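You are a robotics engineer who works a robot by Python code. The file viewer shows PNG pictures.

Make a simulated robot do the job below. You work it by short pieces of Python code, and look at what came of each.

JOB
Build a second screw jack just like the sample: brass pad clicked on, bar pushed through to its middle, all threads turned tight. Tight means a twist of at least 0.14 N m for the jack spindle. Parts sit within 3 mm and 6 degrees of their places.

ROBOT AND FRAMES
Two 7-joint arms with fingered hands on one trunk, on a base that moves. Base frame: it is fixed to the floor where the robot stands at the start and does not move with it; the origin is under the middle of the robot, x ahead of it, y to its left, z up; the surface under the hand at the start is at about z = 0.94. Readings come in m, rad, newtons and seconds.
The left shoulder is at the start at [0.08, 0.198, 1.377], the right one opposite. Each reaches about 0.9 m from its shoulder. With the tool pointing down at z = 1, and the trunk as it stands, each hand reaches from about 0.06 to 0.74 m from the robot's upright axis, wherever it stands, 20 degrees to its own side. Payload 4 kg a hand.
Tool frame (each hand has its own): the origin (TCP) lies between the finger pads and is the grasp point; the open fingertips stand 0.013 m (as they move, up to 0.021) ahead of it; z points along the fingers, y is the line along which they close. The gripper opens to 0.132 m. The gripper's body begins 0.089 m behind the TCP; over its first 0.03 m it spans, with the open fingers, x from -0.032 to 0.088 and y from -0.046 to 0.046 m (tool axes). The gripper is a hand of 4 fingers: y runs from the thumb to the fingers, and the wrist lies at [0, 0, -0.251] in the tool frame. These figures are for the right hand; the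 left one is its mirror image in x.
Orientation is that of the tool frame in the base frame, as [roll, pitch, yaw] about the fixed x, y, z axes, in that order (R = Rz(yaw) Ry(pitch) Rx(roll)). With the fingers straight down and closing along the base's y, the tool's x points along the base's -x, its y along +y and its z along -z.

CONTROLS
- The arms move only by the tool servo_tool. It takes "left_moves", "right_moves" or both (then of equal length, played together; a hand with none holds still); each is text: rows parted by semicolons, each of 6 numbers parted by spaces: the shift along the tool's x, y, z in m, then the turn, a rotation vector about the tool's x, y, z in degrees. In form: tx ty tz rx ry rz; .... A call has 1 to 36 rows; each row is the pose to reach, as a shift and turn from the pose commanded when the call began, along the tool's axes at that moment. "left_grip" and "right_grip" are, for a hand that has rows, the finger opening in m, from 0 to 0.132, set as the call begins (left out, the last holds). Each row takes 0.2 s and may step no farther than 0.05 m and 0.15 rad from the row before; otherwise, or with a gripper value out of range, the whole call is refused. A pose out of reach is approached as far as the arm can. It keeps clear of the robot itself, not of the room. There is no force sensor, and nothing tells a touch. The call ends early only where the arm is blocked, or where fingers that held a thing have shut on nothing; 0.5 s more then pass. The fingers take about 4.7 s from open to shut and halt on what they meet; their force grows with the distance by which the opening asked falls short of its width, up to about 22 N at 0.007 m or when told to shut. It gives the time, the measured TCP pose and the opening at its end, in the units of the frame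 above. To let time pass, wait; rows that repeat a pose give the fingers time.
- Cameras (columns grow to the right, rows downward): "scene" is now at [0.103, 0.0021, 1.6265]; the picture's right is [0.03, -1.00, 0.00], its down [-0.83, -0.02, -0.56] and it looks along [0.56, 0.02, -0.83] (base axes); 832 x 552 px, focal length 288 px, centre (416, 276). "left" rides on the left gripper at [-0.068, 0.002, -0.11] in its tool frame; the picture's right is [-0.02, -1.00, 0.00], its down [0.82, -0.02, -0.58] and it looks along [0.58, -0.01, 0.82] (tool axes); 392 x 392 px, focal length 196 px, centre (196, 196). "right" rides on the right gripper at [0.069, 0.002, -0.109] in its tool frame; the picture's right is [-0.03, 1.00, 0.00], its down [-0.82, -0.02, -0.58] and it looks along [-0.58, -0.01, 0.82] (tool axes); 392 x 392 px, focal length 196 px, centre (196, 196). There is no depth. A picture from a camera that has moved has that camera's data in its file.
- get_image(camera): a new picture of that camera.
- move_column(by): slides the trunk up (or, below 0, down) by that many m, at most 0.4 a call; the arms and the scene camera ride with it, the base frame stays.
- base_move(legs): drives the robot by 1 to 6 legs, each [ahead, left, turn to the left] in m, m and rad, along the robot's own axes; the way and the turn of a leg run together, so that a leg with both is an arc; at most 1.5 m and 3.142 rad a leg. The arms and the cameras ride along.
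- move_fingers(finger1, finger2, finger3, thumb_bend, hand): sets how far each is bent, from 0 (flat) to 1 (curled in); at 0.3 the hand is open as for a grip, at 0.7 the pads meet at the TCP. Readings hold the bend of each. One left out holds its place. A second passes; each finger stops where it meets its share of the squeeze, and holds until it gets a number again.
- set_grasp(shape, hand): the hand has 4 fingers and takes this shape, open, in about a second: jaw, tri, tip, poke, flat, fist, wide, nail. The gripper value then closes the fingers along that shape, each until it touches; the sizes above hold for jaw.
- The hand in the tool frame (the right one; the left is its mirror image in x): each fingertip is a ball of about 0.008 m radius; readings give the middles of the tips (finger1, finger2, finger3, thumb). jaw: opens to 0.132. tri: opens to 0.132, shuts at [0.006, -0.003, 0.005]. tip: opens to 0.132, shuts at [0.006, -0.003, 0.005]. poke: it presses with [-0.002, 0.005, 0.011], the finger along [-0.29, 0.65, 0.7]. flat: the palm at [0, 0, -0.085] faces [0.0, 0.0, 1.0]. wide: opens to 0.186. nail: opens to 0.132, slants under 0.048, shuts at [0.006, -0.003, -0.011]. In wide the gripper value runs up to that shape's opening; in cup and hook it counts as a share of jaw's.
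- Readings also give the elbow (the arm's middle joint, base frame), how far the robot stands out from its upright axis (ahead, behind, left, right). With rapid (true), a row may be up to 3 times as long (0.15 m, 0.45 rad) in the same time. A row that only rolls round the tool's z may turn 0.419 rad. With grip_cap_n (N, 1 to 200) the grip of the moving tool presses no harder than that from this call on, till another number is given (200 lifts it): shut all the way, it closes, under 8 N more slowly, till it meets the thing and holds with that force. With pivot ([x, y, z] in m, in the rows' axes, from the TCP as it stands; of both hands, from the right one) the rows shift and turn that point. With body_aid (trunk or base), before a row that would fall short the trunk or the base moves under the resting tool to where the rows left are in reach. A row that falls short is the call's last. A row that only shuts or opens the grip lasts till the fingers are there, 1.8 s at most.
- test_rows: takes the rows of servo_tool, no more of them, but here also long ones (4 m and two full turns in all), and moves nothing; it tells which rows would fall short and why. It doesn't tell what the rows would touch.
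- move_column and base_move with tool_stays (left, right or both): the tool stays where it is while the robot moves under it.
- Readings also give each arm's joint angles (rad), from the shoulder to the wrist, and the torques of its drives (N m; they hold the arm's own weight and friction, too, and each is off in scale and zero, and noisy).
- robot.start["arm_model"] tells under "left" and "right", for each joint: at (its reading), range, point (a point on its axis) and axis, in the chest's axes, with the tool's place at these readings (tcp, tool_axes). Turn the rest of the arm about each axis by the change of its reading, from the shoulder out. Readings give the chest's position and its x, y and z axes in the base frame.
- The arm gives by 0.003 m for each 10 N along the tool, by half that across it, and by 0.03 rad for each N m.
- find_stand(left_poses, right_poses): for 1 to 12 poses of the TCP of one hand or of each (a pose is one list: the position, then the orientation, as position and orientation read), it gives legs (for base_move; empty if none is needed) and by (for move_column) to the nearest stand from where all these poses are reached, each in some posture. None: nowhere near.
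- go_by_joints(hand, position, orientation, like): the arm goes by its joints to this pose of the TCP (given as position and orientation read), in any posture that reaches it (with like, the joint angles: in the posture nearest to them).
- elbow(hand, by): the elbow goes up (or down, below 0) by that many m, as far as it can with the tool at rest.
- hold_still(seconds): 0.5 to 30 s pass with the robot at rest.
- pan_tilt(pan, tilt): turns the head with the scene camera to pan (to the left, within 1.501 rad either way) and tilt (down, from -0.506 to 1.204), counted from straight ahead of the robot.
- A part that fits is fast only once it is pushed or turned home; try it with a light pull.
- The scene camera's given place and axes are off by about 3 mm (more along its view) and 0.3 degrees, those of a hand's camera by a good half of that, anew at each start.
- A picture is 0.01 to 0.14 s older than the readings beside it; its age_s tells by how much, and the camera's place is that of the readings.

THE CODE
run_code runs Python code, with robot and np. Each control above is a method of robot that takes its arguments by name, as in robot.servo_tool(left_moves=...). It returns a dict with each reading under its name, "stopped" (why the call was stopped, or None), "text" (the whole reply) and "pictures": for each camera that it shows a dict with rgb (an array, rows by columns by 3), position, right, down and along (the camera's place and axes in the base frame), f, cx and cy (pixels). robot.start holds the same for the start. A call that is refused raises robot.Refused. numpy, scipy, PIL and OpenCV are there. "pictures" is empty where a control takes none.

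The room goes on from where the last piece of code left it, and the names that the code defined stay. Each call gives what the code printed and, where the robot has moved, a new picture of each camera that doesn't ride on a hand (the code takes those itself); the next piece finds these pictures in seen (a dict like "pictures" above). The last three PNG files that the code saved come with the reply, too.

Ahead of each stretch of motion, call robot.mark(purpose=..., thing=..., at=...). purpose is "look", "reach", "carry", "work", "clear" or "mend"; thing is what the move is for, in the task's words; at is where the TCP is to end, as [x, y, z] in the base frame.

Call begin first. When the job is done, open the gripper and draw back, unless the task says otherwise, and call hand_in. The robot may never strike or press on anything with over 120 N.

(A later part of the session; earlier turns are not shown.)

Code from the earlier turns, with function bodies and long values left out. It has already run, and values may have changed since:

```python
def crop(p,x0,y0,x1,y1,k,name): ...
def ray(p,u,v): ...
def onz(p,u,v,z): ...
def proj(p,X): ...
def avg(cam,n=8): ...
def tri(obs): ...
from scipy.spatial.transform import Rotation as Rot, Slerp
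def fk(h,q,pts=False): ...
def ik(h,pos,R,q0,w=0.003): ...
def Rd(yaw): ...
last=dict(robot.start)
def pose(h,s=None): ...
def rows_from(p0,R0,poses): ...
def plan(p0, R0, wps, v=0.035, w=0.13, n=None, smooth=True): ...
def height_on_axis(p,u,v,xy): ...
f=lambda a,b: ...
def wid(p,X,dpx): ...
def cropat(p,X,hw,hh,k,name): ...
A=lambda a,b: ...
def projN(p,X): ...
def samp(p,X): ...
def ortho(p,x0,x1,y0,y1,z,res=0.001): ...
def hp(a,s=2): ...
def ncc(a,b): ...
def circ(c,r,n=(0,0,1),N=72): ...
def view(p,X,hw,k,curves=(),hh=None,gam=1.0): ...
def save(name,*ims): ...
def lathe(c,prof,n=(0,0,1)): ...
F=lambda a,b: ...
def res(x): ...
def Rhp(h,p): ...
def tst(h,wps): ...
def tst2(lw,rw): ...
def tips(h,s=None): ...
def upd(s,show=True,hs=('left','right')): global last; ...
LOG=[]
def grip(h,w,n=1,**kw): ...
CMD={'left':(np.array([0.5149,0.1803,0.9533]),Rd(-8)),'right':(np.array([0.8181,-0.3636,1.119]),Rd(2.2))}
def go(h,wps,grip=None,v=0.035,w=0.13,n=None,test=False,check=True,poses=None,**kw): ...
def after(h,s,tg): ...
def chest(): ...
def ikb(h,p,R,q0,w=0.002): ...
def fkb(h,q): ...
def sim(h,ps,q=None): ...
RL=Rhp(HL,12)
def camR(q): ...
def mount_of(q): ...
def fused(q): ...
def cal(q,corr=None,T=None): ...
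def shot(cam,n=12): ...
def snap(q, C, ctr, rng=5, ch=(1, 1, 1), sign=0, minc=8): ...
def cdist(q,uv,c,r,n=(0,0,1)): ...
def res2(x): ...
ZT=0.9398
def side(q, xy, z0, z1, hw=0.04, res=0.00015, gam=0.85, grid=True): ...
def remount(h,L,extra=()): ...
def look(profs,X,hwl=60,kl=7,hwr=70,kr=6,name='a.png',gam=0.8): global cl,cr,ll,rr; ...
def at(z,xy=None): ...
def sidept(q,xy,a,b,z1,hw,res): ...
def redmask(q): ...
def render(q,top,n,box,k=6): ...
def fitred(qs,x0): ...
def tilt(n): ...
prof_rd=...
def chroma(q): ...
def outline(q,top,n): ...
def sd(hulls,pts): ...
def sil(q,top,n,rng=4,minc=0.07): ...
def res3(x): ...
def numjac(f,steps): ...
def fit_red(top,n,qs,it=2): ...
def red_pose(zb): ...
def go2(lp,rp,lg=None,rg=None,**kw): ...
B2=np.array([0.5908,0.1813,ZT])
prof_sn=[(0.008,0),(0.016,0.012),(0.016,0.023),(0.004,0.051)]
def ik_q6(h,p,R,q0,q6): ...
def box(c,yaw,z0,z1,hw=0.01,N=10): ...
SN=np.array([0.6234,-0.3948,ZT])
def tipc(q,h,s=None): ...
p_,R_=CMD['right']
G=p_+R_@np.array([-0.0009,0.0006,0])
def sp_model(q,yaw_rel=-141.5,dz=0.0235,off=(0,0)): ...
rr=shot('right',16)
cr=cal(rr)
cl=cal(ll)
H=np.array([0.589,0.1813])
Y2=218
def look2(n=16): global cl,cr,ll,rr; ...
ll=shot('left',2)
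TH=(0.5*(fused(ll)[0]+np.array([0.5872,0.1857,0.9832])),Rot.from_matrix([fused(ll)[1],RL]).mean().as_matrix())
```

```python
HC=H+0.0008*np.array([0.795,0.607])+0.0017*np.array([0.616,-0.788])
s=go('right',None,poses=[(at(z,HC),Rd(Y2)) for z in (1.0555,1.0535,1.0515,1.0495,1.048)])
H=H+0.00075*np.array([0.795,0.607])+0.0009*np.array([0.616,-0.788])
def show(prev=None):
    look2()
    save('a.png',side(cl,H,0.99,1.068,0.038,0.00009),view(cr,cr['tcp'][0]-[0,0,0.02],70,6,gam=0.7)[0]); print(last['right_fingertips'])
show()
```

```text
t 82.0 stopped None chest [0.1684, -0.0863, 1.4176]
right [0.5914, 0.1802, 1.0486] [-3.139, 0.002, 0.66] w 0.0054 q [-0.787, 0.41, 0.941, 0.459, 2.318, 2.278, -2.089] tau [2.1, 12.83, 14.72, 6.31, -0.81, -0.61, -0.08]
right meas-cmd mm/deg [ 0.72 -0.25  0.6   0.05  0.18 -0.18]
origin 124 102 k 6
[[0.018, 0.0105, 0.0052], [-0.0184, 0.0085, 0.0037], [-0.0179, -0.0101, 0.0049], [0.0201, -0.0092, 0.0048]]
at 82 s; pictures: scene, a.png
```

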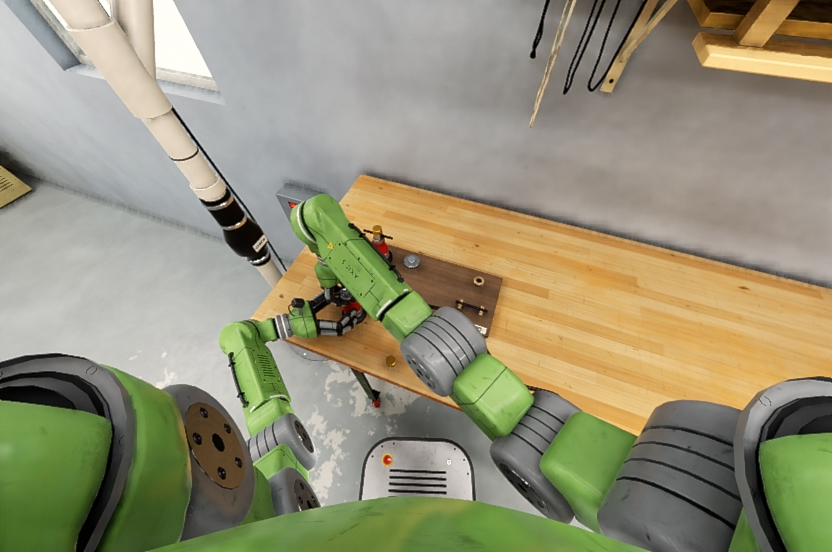

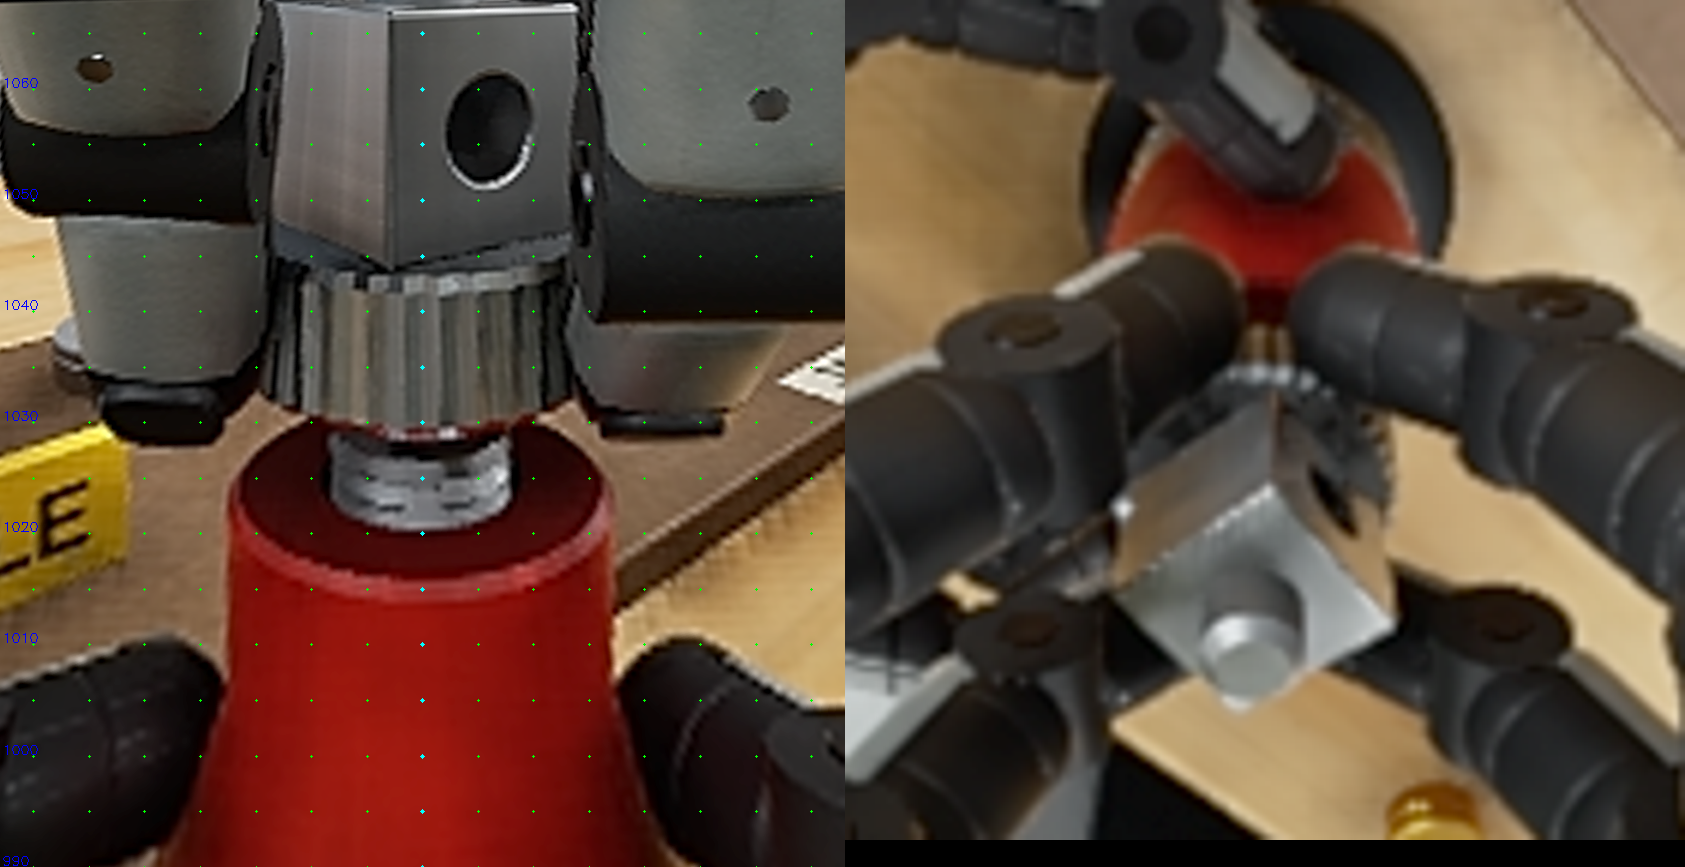

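```python
def grav_feats(h,q):
    p,R,P,AX=fk(h,q,True); pts=list(P[1:])+[p]  # point mass k is moved by joints 0..k
    A=np.zeros((7,9))
    for k,x in enumerate(pts):
        for j in range(k+1): A[j,k]=np.cross(AX[j],x-P[j])[2]
    for j in range(7):
        A[j,7]=np.cross(AX[j],0.05*R[:,0])[2]; A[j,8]=np.cross(AX[j],0.05*R[:,1])[2]
    return A
def jac(h,q):
    p,R,P,AX=fk(h,q,True); return np.vstack([np.cross(AX,p-P).T,AX.T])
free=[s_ for s_ in LOG if s_['t'] in (26.0,27.5,34.1,40.5,43.7,45.3,54.5,59.9,60.6,64.8,65.8,70.6,72.2,74.9,80.7,22.3,20.7,9.7)]
A=np.vstack([np.hstack([grav_feats('right',np.array(s_['right_joint angles'])),np.eye(7)]) for s_ in free]); y=np.concatenate([s_['right_joint torques'] for s_ in free])
W=np.tile([1/.4,1/.5,1/.5,1/.3,1/.08,1/.08,1/.06],len(free))
GM=np.linalg.solve((A*W[:,None]).T@(A*W[:,None])+1e-3*np.eye(16),(A*W[:,None]).T@(y*W)); print((y-A@GM).reshape(-1,7).std(0).round(2))
def wrench(s_=None):
    s_=s_ or last; q=np.array(s_['right_joint angles']); t=np.array(s_['right_joint torques'])-np.hstack([grav_feats('right',q),np.eye(7)])@GM
    J=jac('right',q); w=np.array([1/.4,1/.5,1/.5,1/.3,1/.08,1/.08,1/.06]); M=J.T*w[:,None]
    F=np.linalg.solve(M.T@M+np.diag([1e-4]*3+[50,50,1]),M.T@(t*w)); Rc=chest()[1]
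    return np.r_[Rc@F[:3],Rc@F[3:]].round(2)
print('force the hand exerts',wrench())
for s_ in LOG:
    if s_['t'] in (35.8,37.1,39.3,53.4,80.7): print(s_['t'],wrench(s_))
print(last['left_joint torques'],LOG[-2]['left_joint torques'])
```

```text
[0.23 0.48 0.56 0.36 0.05 0.05 0.04]
force the hand exerts [ 3.13 -2.07 -1.05  0.06  0.07  0.06]
35.8 [-0.28  0.41  1.9   0.01 -0.05 -0.05]
37.1 [ 1.560e+00  4.150e+00 -1.232e+01 -2.000e-02 -1.000e-02  2.000e-02]
39.3 [ 1.23  0.93 -4.19 -0.01  0.04  0.09]
53.4 [-1.15  1.59 -1.65 -0.01 -0.13 -0.04]
80.7 [-0.03  0.14  0.77 -0.04 -0.02 -0.02]
[-0.83, 7.85, 8.83, 5.4, 0.47, 0.42, -0.32] [-0.89, 7.33, 9.54, 5.71, 0.49, 0.44, -0.2]
at 82 s; pictures: none, as the robot has not moved
```

```python
OFF=np.array([0,0.0008,0])
AXS=HC-0.0007*np.array([0.83,-0.55])-(Rd(Y2)@OFF)[:2]
def spin(y,z): return (at(z,AXS)+Rd(y)@OFF,Rd(y))
robot.mark(purpose='work',thing='jack spindle, screw it in',at=list(at(1.038,AXS)))
pp=[spin(Y2,1.047),spin(Y2-4,1.046)]+[spin(Y2-4-8*i,1.046-0.0001*i) for i in range(1,12)]
s=go('right',None,poses=pp); YAW=Y2-92; ZC=pp[-1][0][2]
print(wrench()); show()
```

```text
t 85.0 stopped None chest [0.1679, -0.0868, 1.4196]
right [0.59, 0.1817, 1.0489] [-3.139, 0.002, -0.941] w 0.0047 q [-0.791, 0.461, 0.702, 0.74, 2.206, 2.436, -0.595] tau [0.44, 10.43, 12.3, 5.09, -0.69, -0.43, 0.06]
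right meas-cmd mm/deg [ 1.04  0.71  4.    0.18 -0.05  0.08]
[ 1.58 -0.97 -5.4  -0.05 -0.12 -0.07]
origin 124 102 k 6
[[0.0185, 0.0113, 0.0052], [-0.0179, 0.0089, 0.0052], [-0.0179, -0.0101, 0.0049], [0.0201, -0.0092, 0.0048]]
at 85 s; pictures: scene, a.png
```

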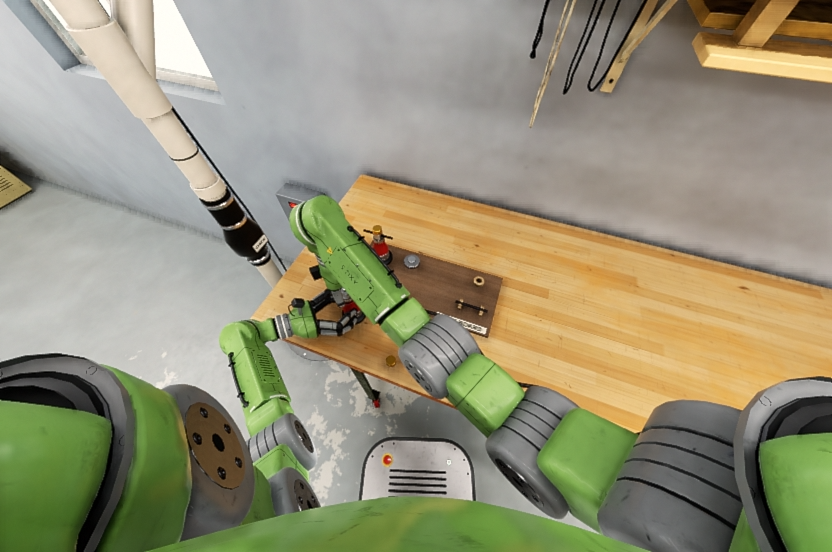

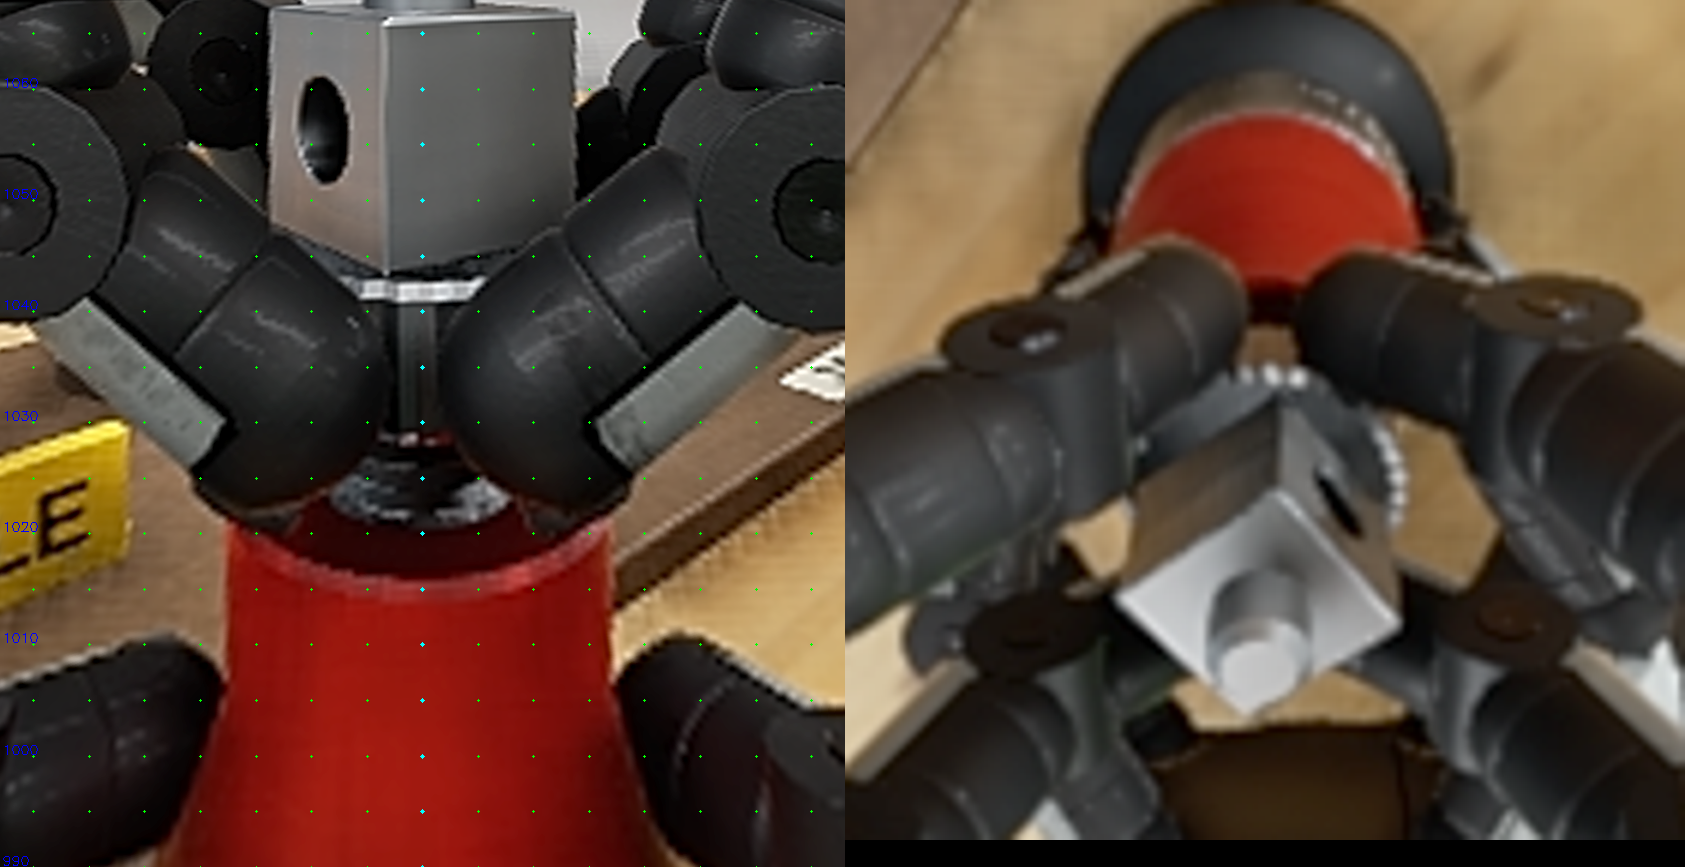

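```python
def stroke(y0,y1,z0,z1,step=16):
    n=int(np.ceil(abs(y1-y0)/step))+1; st=np.ones(n); st[0]=st[-1]=0.5; f=np.cumsum(st)/st.sum()
    return [(y0+(y1-y0)*t,z0+(z1-z0)*t) for t in f]
def turn(y1,z1,step=16,grip=None,pre=0,post=0,**kw):
    # rows with an unwrapped roll about the tool's z
    global YAW,ZC
    p0,R0=CMD['right']; seq=[(YAW,ZC)]*pre+stroke(YAW,y1,ZC,z1,step)+[(y1,z1)]*post; rows=[]
    for y,z in seq:
        d=R0.T@(spin(y,z)[0]-p0); rows.append('%.5f %.5f %.5f 0 0 %.2f'%(*d,YAW-y))
    a={'right_moves':'; '.join(rows)}
    if grip is not None: a['right_grip']=grip
    s=upd(robot.servo_tool(**a,**kw),hs=('right',)); after('right',s,spin(y1,z1))
    if s['stopped'] or 'out of reach' in s['text']: raise RuntimeError('turn ended early')
    YAW,ZC=y1,z1; print('wrench',wrench()); return s
try:
    s=turn(-70,ZC-0.0012)
except robot.Refused as e:
    print('refused',e)
show()
```

```text
t 88.2 stopped None chest [0.1678, -0.0872, 1.4188]
right [0.5917, 0.1821, 1.0467] [3.138, -0.002, 1.924] w 0.0052 q [-0.789, 0.686, 0.133, 1.194, 2.005, 2.686, 2.621] tau [0.04, 12.26, 10.95, 5.17, -0.1, -0.44, 0.11]
right meas-cmd mm/deg [ 1.34  0.36  3.    0.18 -0.15  0.24]
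wrench [ 3.2   4.24 -7.45  0.01 -0.01 -0.12]
origin 124 102 k 6
[[0.0179, 0.0097, 0.0043], [-0.0177, 0.0091, 0.0034], [-0.0179, -0.0101, 0.0049], [0.0201, -0.0092, 0.0048]]
at 88 s; pictures: scene, a.png
```

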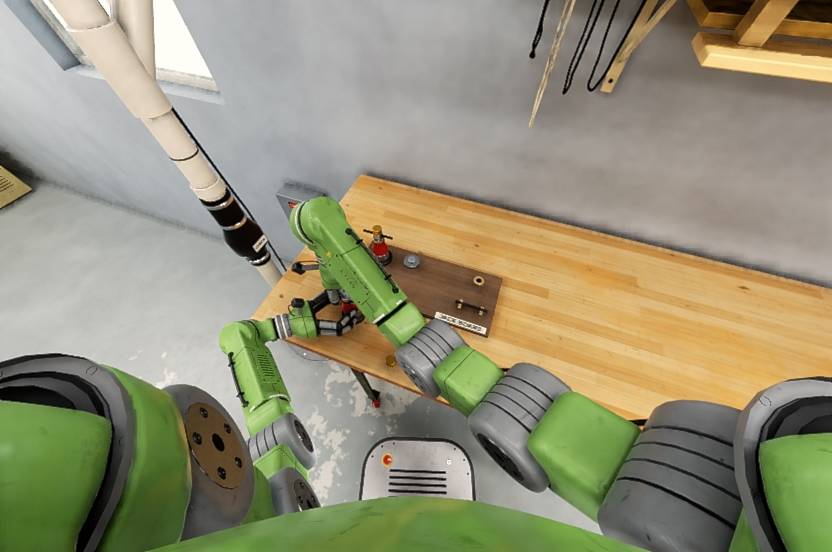

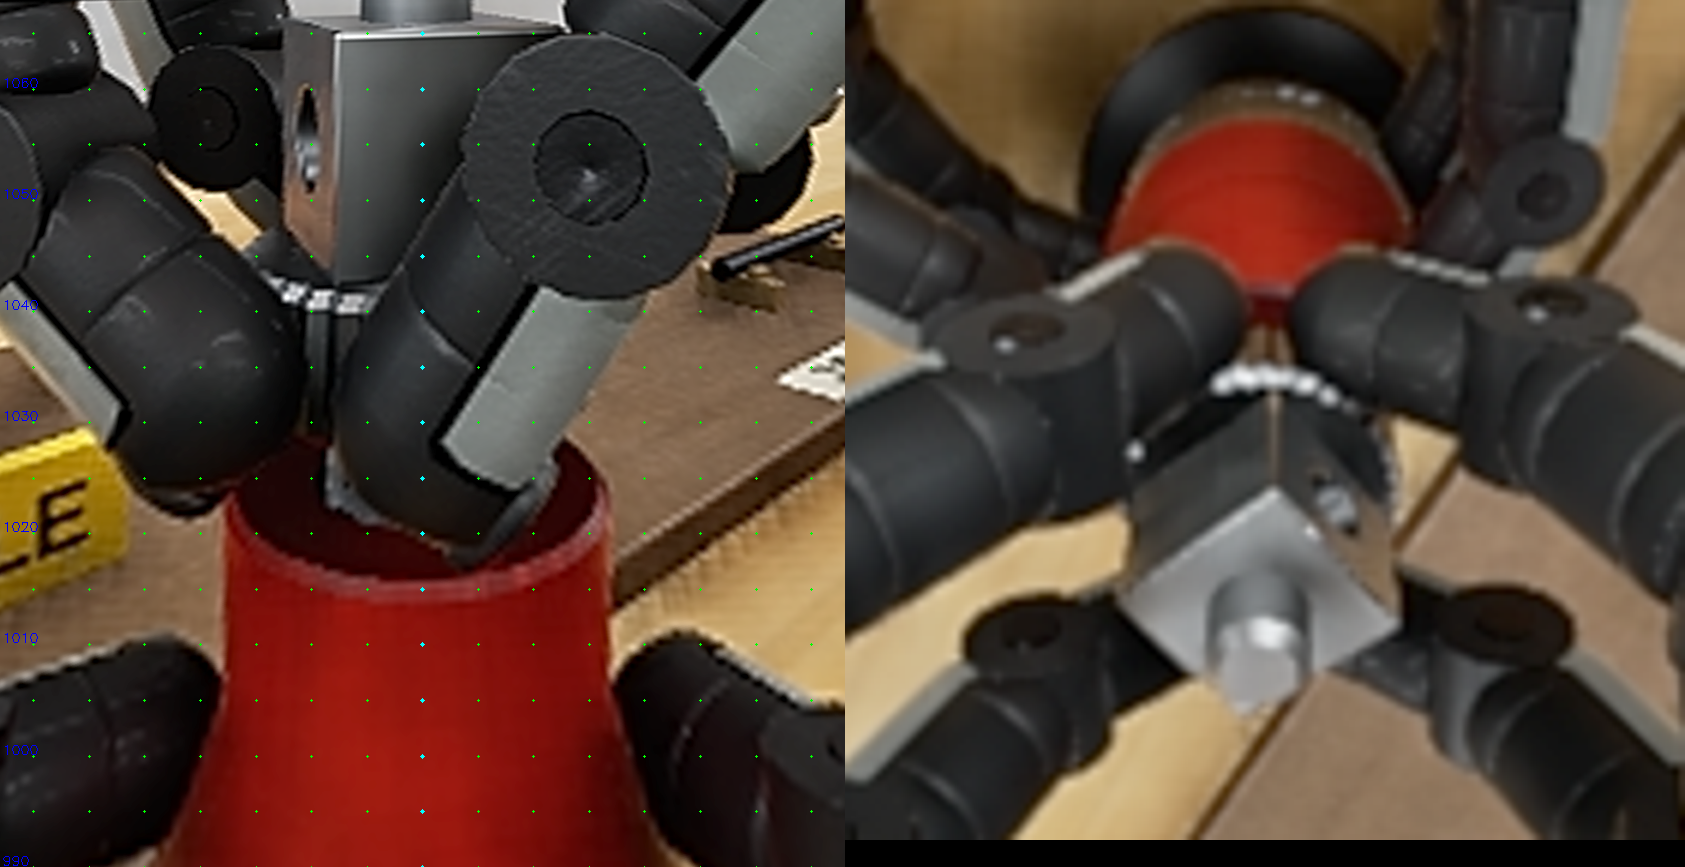

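```python
OFF=np.array([0,0.0002,0]); AXS=AXS-0.0004
p0,R0=CMD['right']; ZC=1.0462
s=turn(258,1.0462,step=22,grip=0.024,pre=3)
show()
p_,R_=cr['tcp']
save('b.png',view(cr,p_,60,8,[k[::2] for k in lathe(at(1.0222,p_),[(0.016,0.012),(0.016,0.023),(0.005,0.051)])]+tipc(cr,'right'),gam=0.7)[0])
```

```text
t 92.4 stopped None chest [0.1679, -0.0863, 1.4222]
right [0.5904, 0.1811, 1.0464] [3.137, 0.004, 1.362] w 0.0245 q [-0.794, 0.403, 1.012, 0.339, 2.367, 2.189, -2.731] tau [-0.22, 12.77, 15.35, 6.36, -0.1, 0.07, 0.03]
right meas-cmd mm/deg [ 0.99  0.08  0.2  -0.28 -0.21  0.04]
wrench [-0.28 -0.69 -0.11 -0.01 -0.04 -0.04]
origin 124 102 k 6
[[0.0182, 0.021, 0.0057], [-0.0183, 0.0208, 0.0053], [-0.0183, -0.0197, 0.0048], [0.0192, -0.0198, 0.0057]]
origin 134 126 k 8
at 92 s; pictures: scene, a.png, b.png
```

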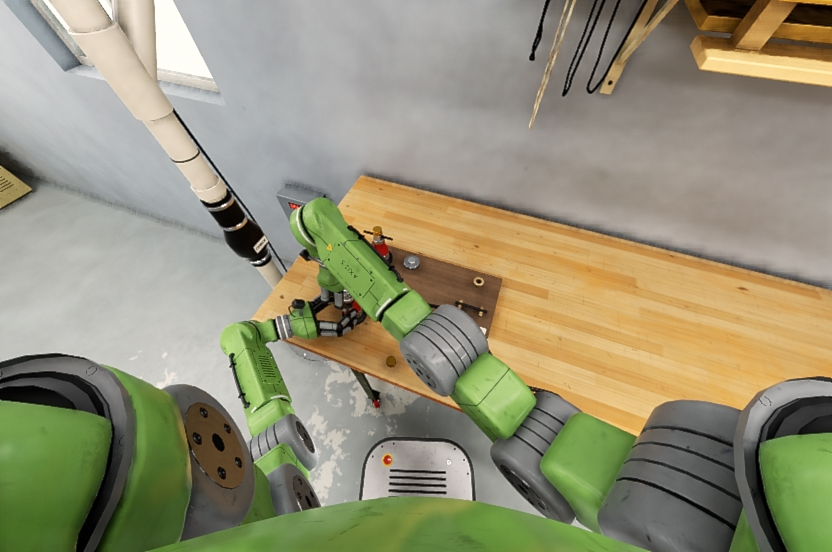

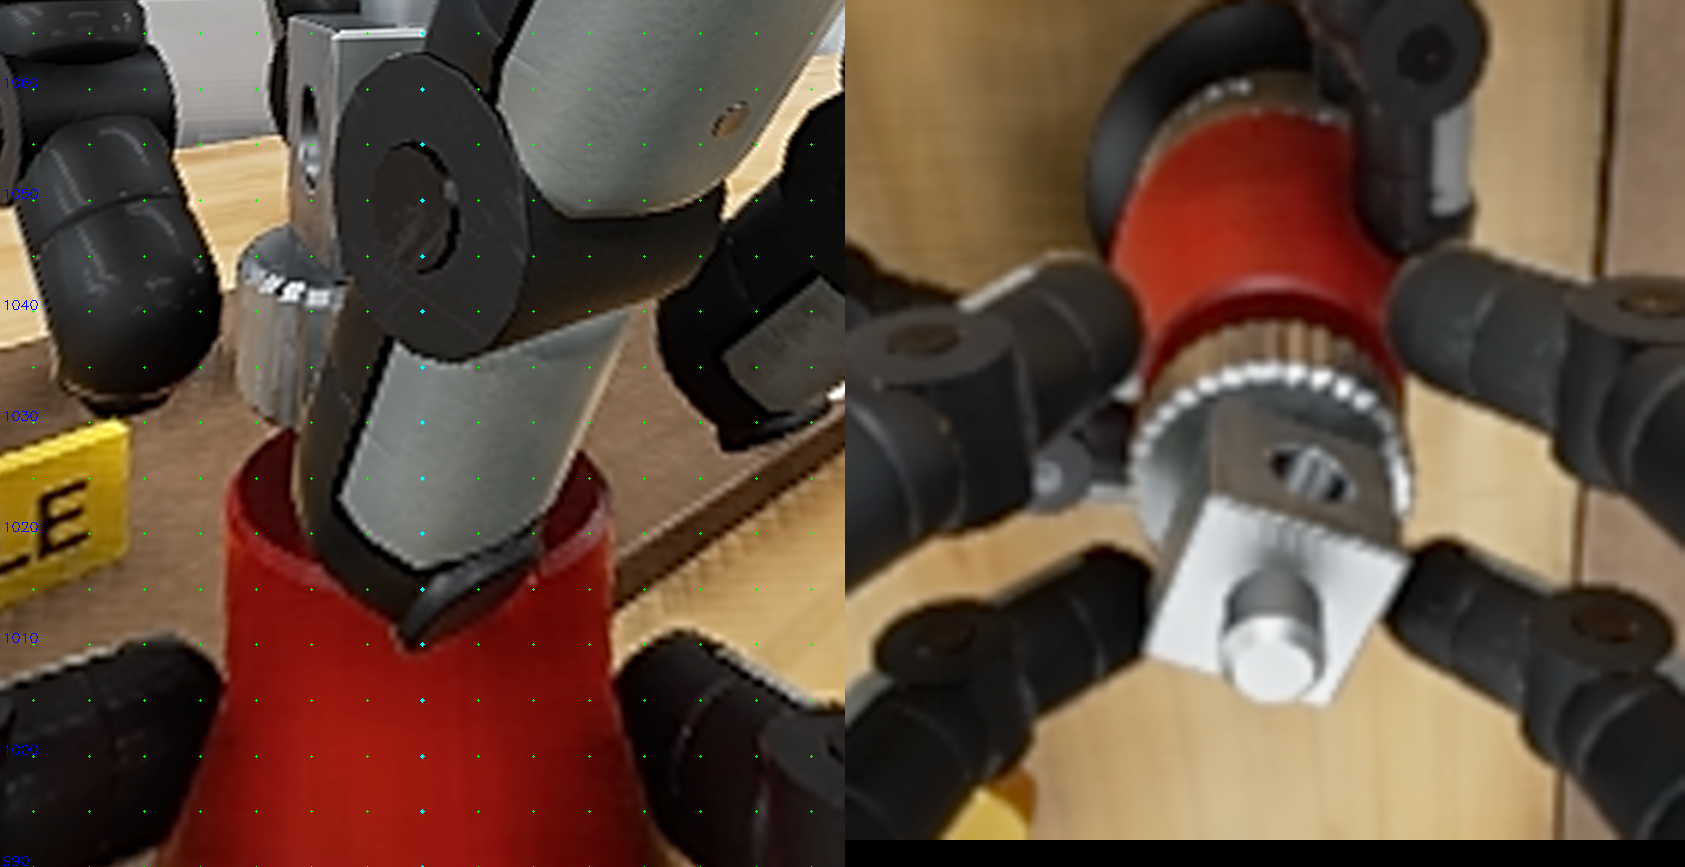

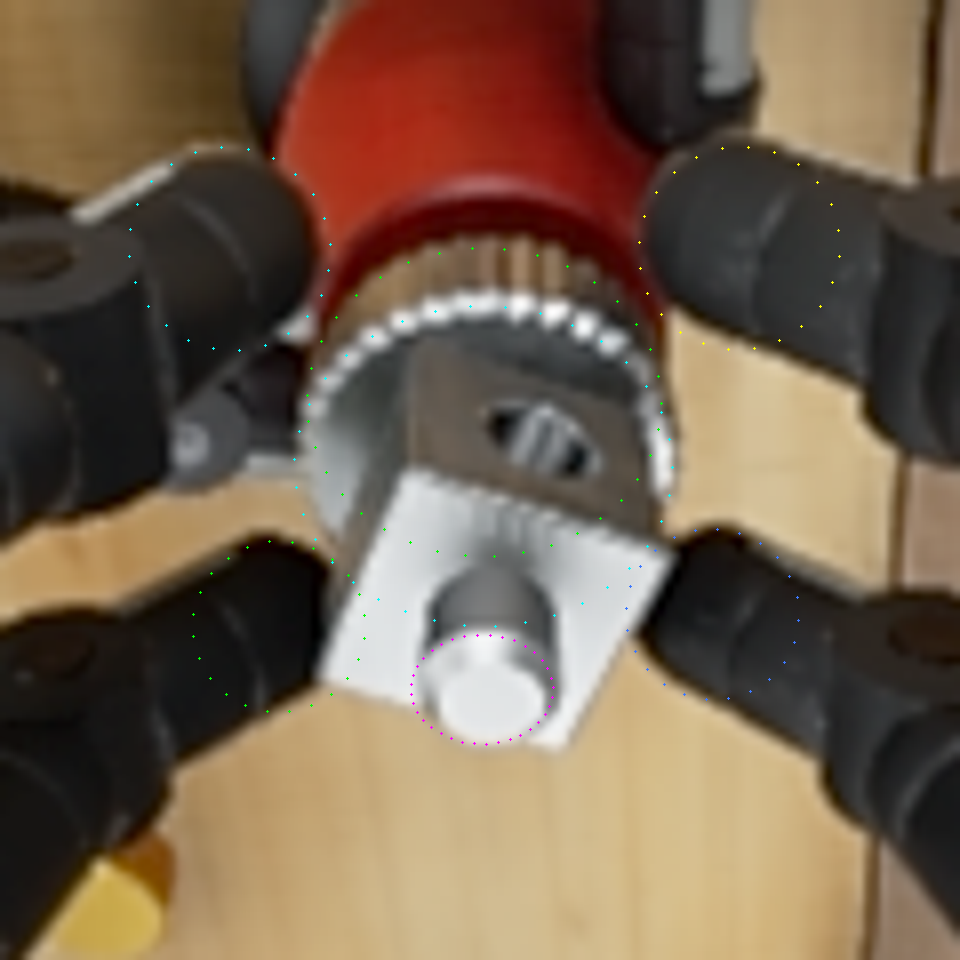

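```python
s=turn(-80,ZC-0.0026,step=18,grip=0.003,pre=4)
show(); print(last['left_joint torques'])
```

```text
t 98.5 stopped None chest [0.1683, -0.0862, 1.4222]
right [0.5894, 0.1806, 1.0432] [3.141, -0.004, 1.744] w 0.0088 q [-0.791, 0.681, 0.112, 1.213, 2.025, 2.663, 2.82] tau [-0.99, 13.48, 13.91, 6.72, 0.49, 0.51, 0.08]
right meas-cmd mm/deg [-0.01 -0.5  -0.4   0.23  0.01 -0.08]
wrench [-1.98  0.55  0.53  0.07  0.   -0.09]
origin 124 102 k 6
[[0.0188, 0.0104, 0.0057], [-0.0183, 0.006, 0.0017], [-0.0175, -0.0064, 0.0021], [0.0197, -0.0099, 0.0038]]
[-1.58, 6.45, 8.6, 5.71, 0.23, 0.57, -0.18]
at 98 s; pictures: scene, a.png
```

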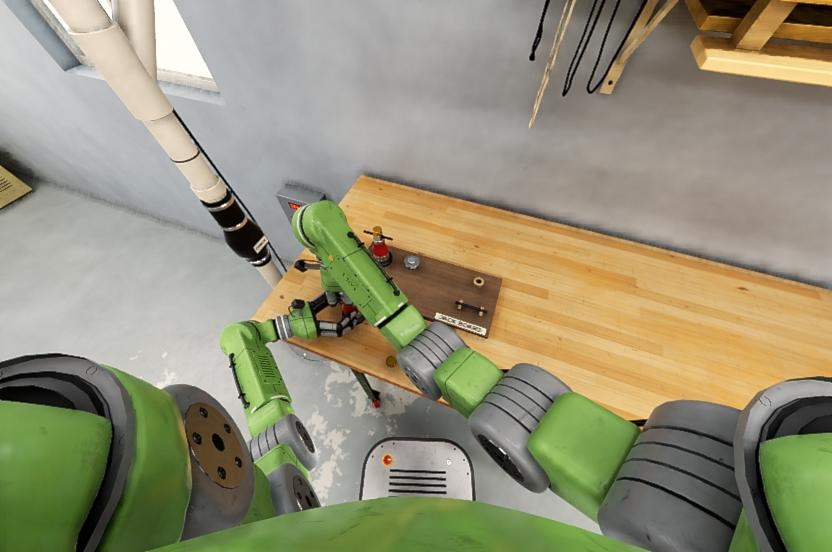

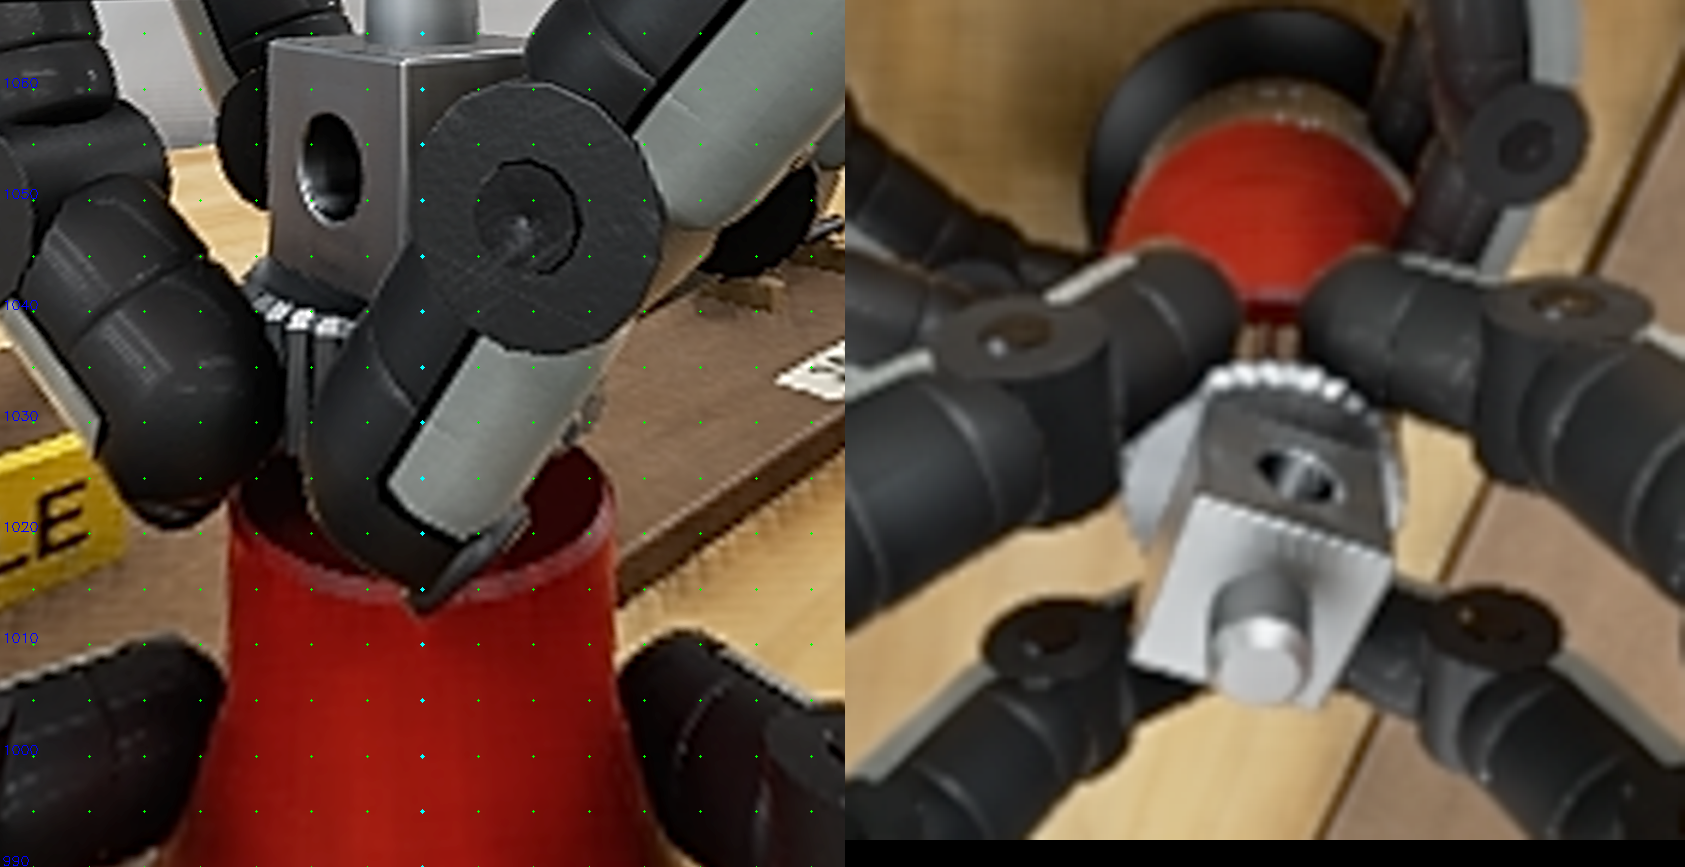

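```python
AXS=AXS+[0.0002,0]
s=turn(258,ZC+0.0002,step=22,grip=0.024,pre=3)
s=turn(-80,ZC-0.0026,step=18,grip=0.003,pre=4)
show(); print(last['left_joint torques'])
```

```text
t 103.6 stopped None chest [0.1679, -0.0862, 1.4222]
right [0.5908, 0.181, 1.0431] [3.14, 0.006, 1.366] w 0.0247 q [-0.791, 0.405, 0.965, 0.405, 2.351, 2.218, -2.756] tau [-0.23, 12.57, 15.21, 6.68, -0.02, 0.09, 0.05]
right meas-cmd mm/deg [ 1.19 -0.02 -0.7  -0.36 -0.02  0.27]
wrench [-0.35 -0.4  -0.19  0.02 -0.03 -0.06]
t 109.7 stopped None chest [0.1684, -0.0861, 1.4223]
right [0.5924, 0.1814, 1.0402] [3.137, -0.001, 1.739] w 0.0081 q [-0.789, 0.681, 0.108, 1.211, 2.037, 2.648, 2.836] tau [-1.31, 13.41, 14.18, 6.08, 0.56, 0.64, -0.07]
right meas-cmd mm/deg [ 2.79  0.3  -1.    0.1  -0.25 -0.36]
wrench [-3.01 -0.62  1.    0.02  0.02  0.06]
origin 124 102 k 6
[[0.0189, 0.0106, 0.0051], [-0.0179, 0.006, 0.0024], [-0.018, -0.007, 0.003], [0.0207, -0.0089, 0.0042]]
[-1.48, 6.76, 8.3, 5.27, 0.11, 0.54, -0.24]
at 110 s; pictures: scene, a.png
```

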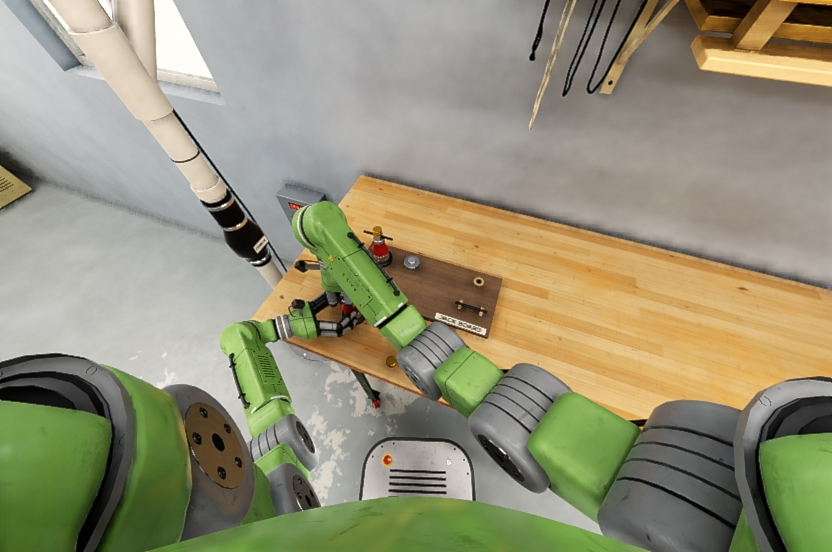

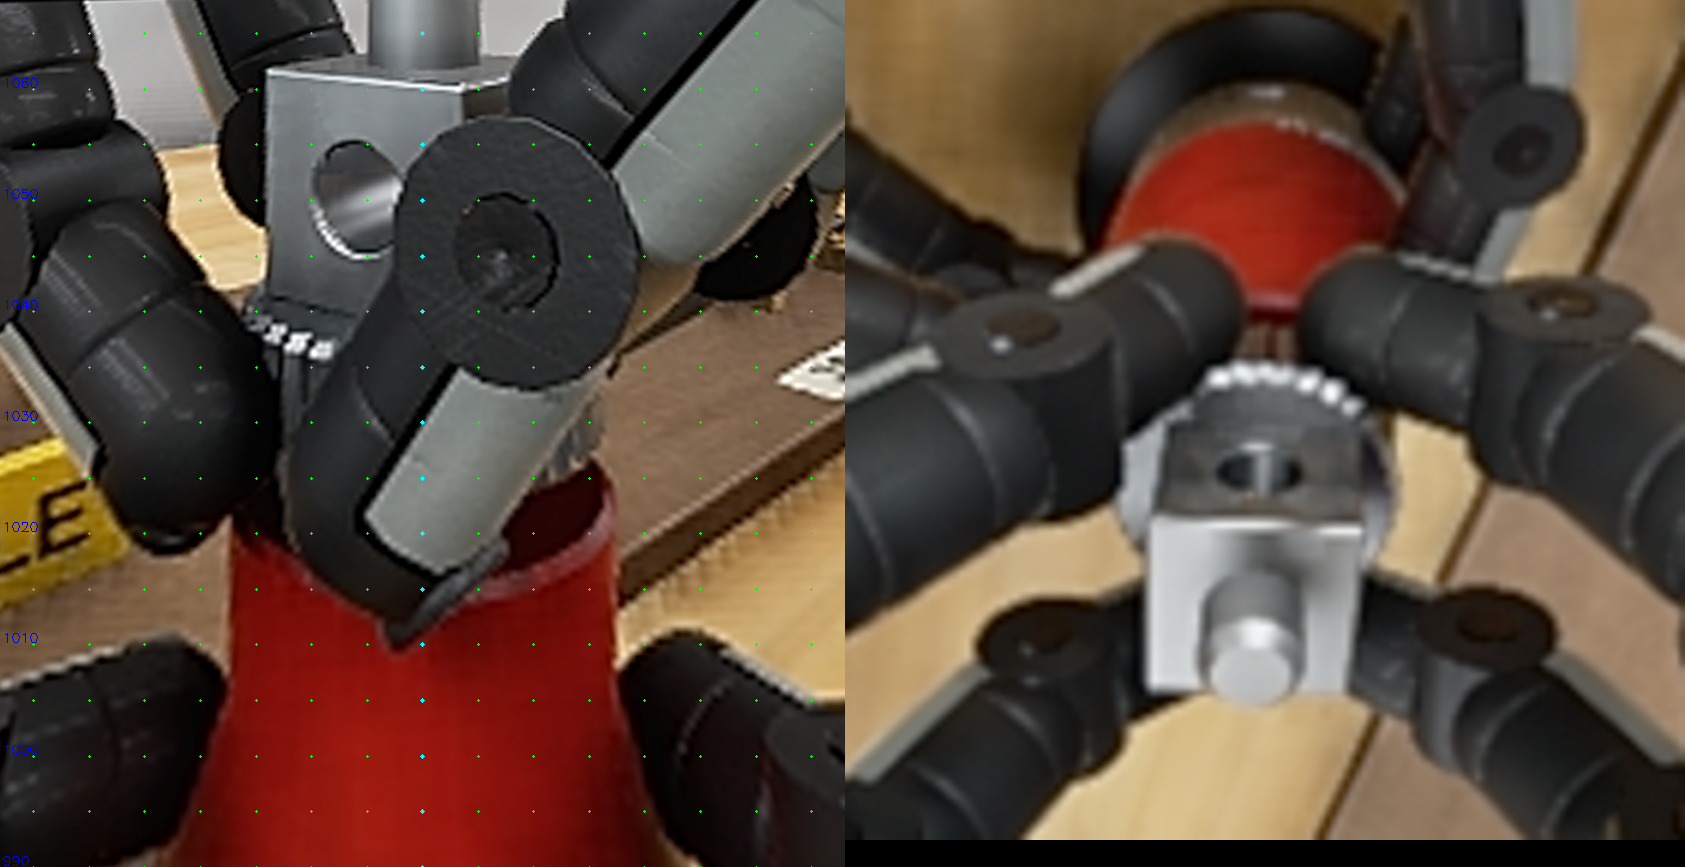

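```python
AXS=AXS+[0.0003,0]
s=turn(258,ZC+0.0004,step=22,grip=0.024,pre=3)
s=turn(38,ZC-0.0017,step=18,grip=0.003,pre=4)
show(); print(last['left_joint torques'])
```

```text
t 114.7 stopped None chest [0.168, -0.0863, 1.4223]
right [0.5899, 0.1816, 1.0406] [-3.139, 0.003, 1.365] w 0.0242 q [-0.791, 0.407, 0.951, 0.414, 2.354, 2.217, -2.752] tau [-0.41, 13.22, 14.79, 6.16, -0.08, 0.06, 0.11]
right meas-cmd mm/deg [-0.01  0.58 -1.   -0.14  0.18  0.21]
wrench [-0.15  0.02 -0.75 -0.05 -0.05 -0.12]
t 119.6 stopped None chest [0.1698, -0.0864, 1.4224]
right [0.591, 0.1826, 1.0405] [3.141, 0.0, -2.484] w 0.0086 q [-0.791, 0.569, 0.372, 1.014, 2.122, 2.546, 0.862] tau [1.04, 14.05, 15.08, 6.55, -0.45, 0.28, 0.14]
right meas-cmd mm/deg [ 1.41  1.38  0.6   0.03  0.02 -0.32]
wrench [-0.98 -4.52  3.62  0.02  0.03 -0.15]
origin 124 102 k 6
[[0.0179, 0.0105, 0.0043], [-0.0178, 0.0058, 0.0031], [-0.0179, -0.007, 0.0037], [0.0202, -0.0098, 0.0025]]
[-0.34, 7.15, 8.43, 4.9, 0.02, 0.49, -0.11]
at 120 s; pictures: scene, a.png
```

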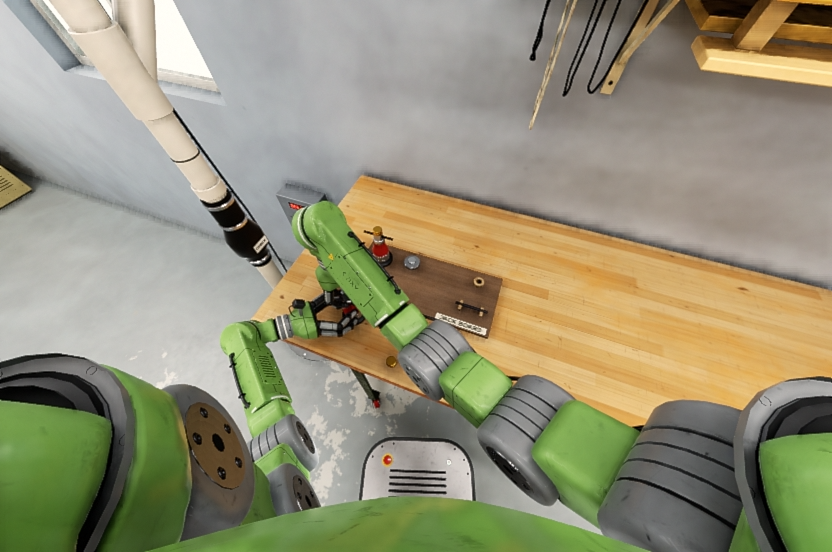

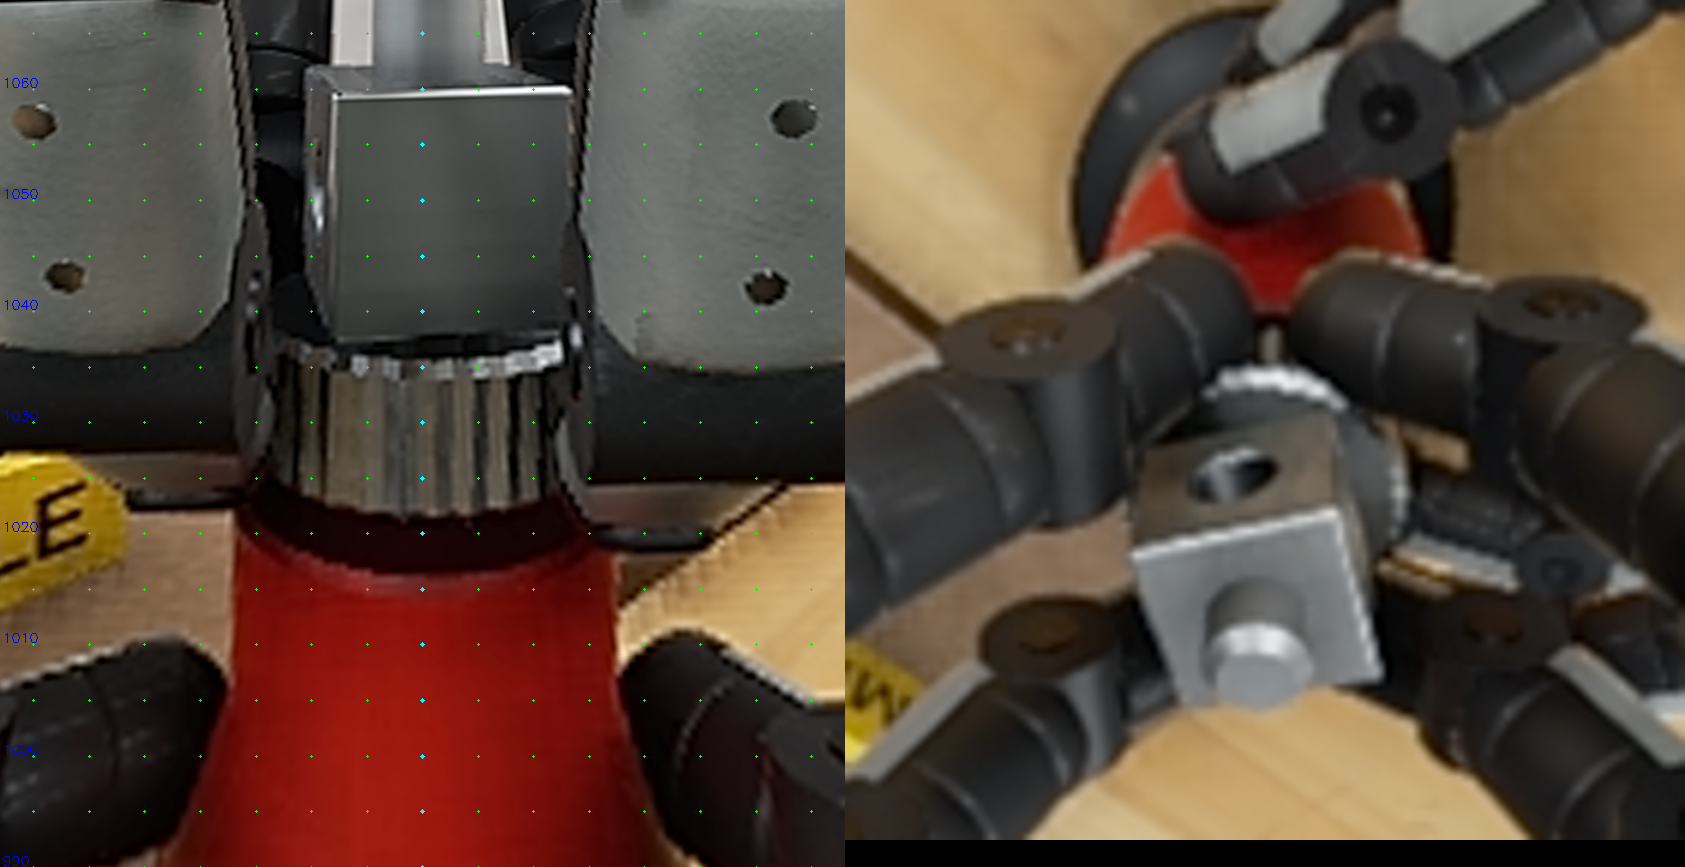

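```python
AXS=AXS+[0.0001,0.0003]
s=turn(-80,ZC-0.0007,step=18)
s=turn(258,ZC+0.0003,step=22,grip=0.024,pre=3)
s=turn(-52,ZC-0.0018,step=18,grip=0.003,pre=4)
show(); print(last['left_joint torques'],last['left_fingertips'])
```

```text
t 121.7 stopped None chest [0.1679, -0.0855, 1.4224]
right [0.5925, 0.1821, 1.0379] [-3.138, -0.004, 1.749] w 0.0087 q [-0.787, 0.698, 0.08, 1.211, 2.053, 2.634, 2.838] tau [-0.11, 14.23, 14.38, 6.89, -0.06, -0.16, 0.14]
right meas-cmd mm/deg [ 2.49  0.7  -1.3   0.19  0.24  0.21]
wrench [ 1.22  1.76 -0.22  0.03 -0.05 -0.15]
t 126.8 stopped None chest [0.1678, -0.0855, 1.4224]
right [0.5904, 0.1812, 1.0402] [-3.14, 0.002, 1.363] w 0.0231 q [-0.789, 0.407, 0.923, 0.45, 2.346, 2.231, -2.761] tau [0.19, 12.31, 15.43, 6.27, 0.02, 0.13, 0.01]
right meas-cmd mm/deg [ 0.39 -0.12  0.7  -0.09  0.11  0.09]
wrench [-0.33 -0.93 -0.39  0.06  0.03 -0.02]
t 132.4 stopped None chest [0.1688, -0.0876, 1.423]
right [0.5924, 0.1817, 1.0388] [3.138, 0.003, 2.249] w 0.0086 q [-0.789, 0.675, 0.127, 1.182, 2.063, 2.615, 2.354] tau [-1.48, 14.19, 13.63, 5.73, 0.53, 0.73, 0.65]
right meas-cmd mm/deg [ 2.43  0.22  1.1  -0.01 -0.27  0.86]
wrench [-1.12  4.52 -2.37 -0.04  0.01 -0.66]
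origin 124 102 k 6
[[0.0171, 0.0133, 0.0056], [-0.0186, 0.0039, 0.0011], [-0.0187, -0.0083, 0.004], [0.0212, -0.01, 0.0043]]
[-1.86, 5.68, 7.22, 4.45, -0.35, 0.24, -0.05] [[-0.0178, 0.0254, 0.0039], [0.0184, 0.0287, 0.0035], [0.0176, -0.0266, 0.0043], [-0.019, -0.0239, 0.0027]]
at 132 s; pictures: scene, a.png
```

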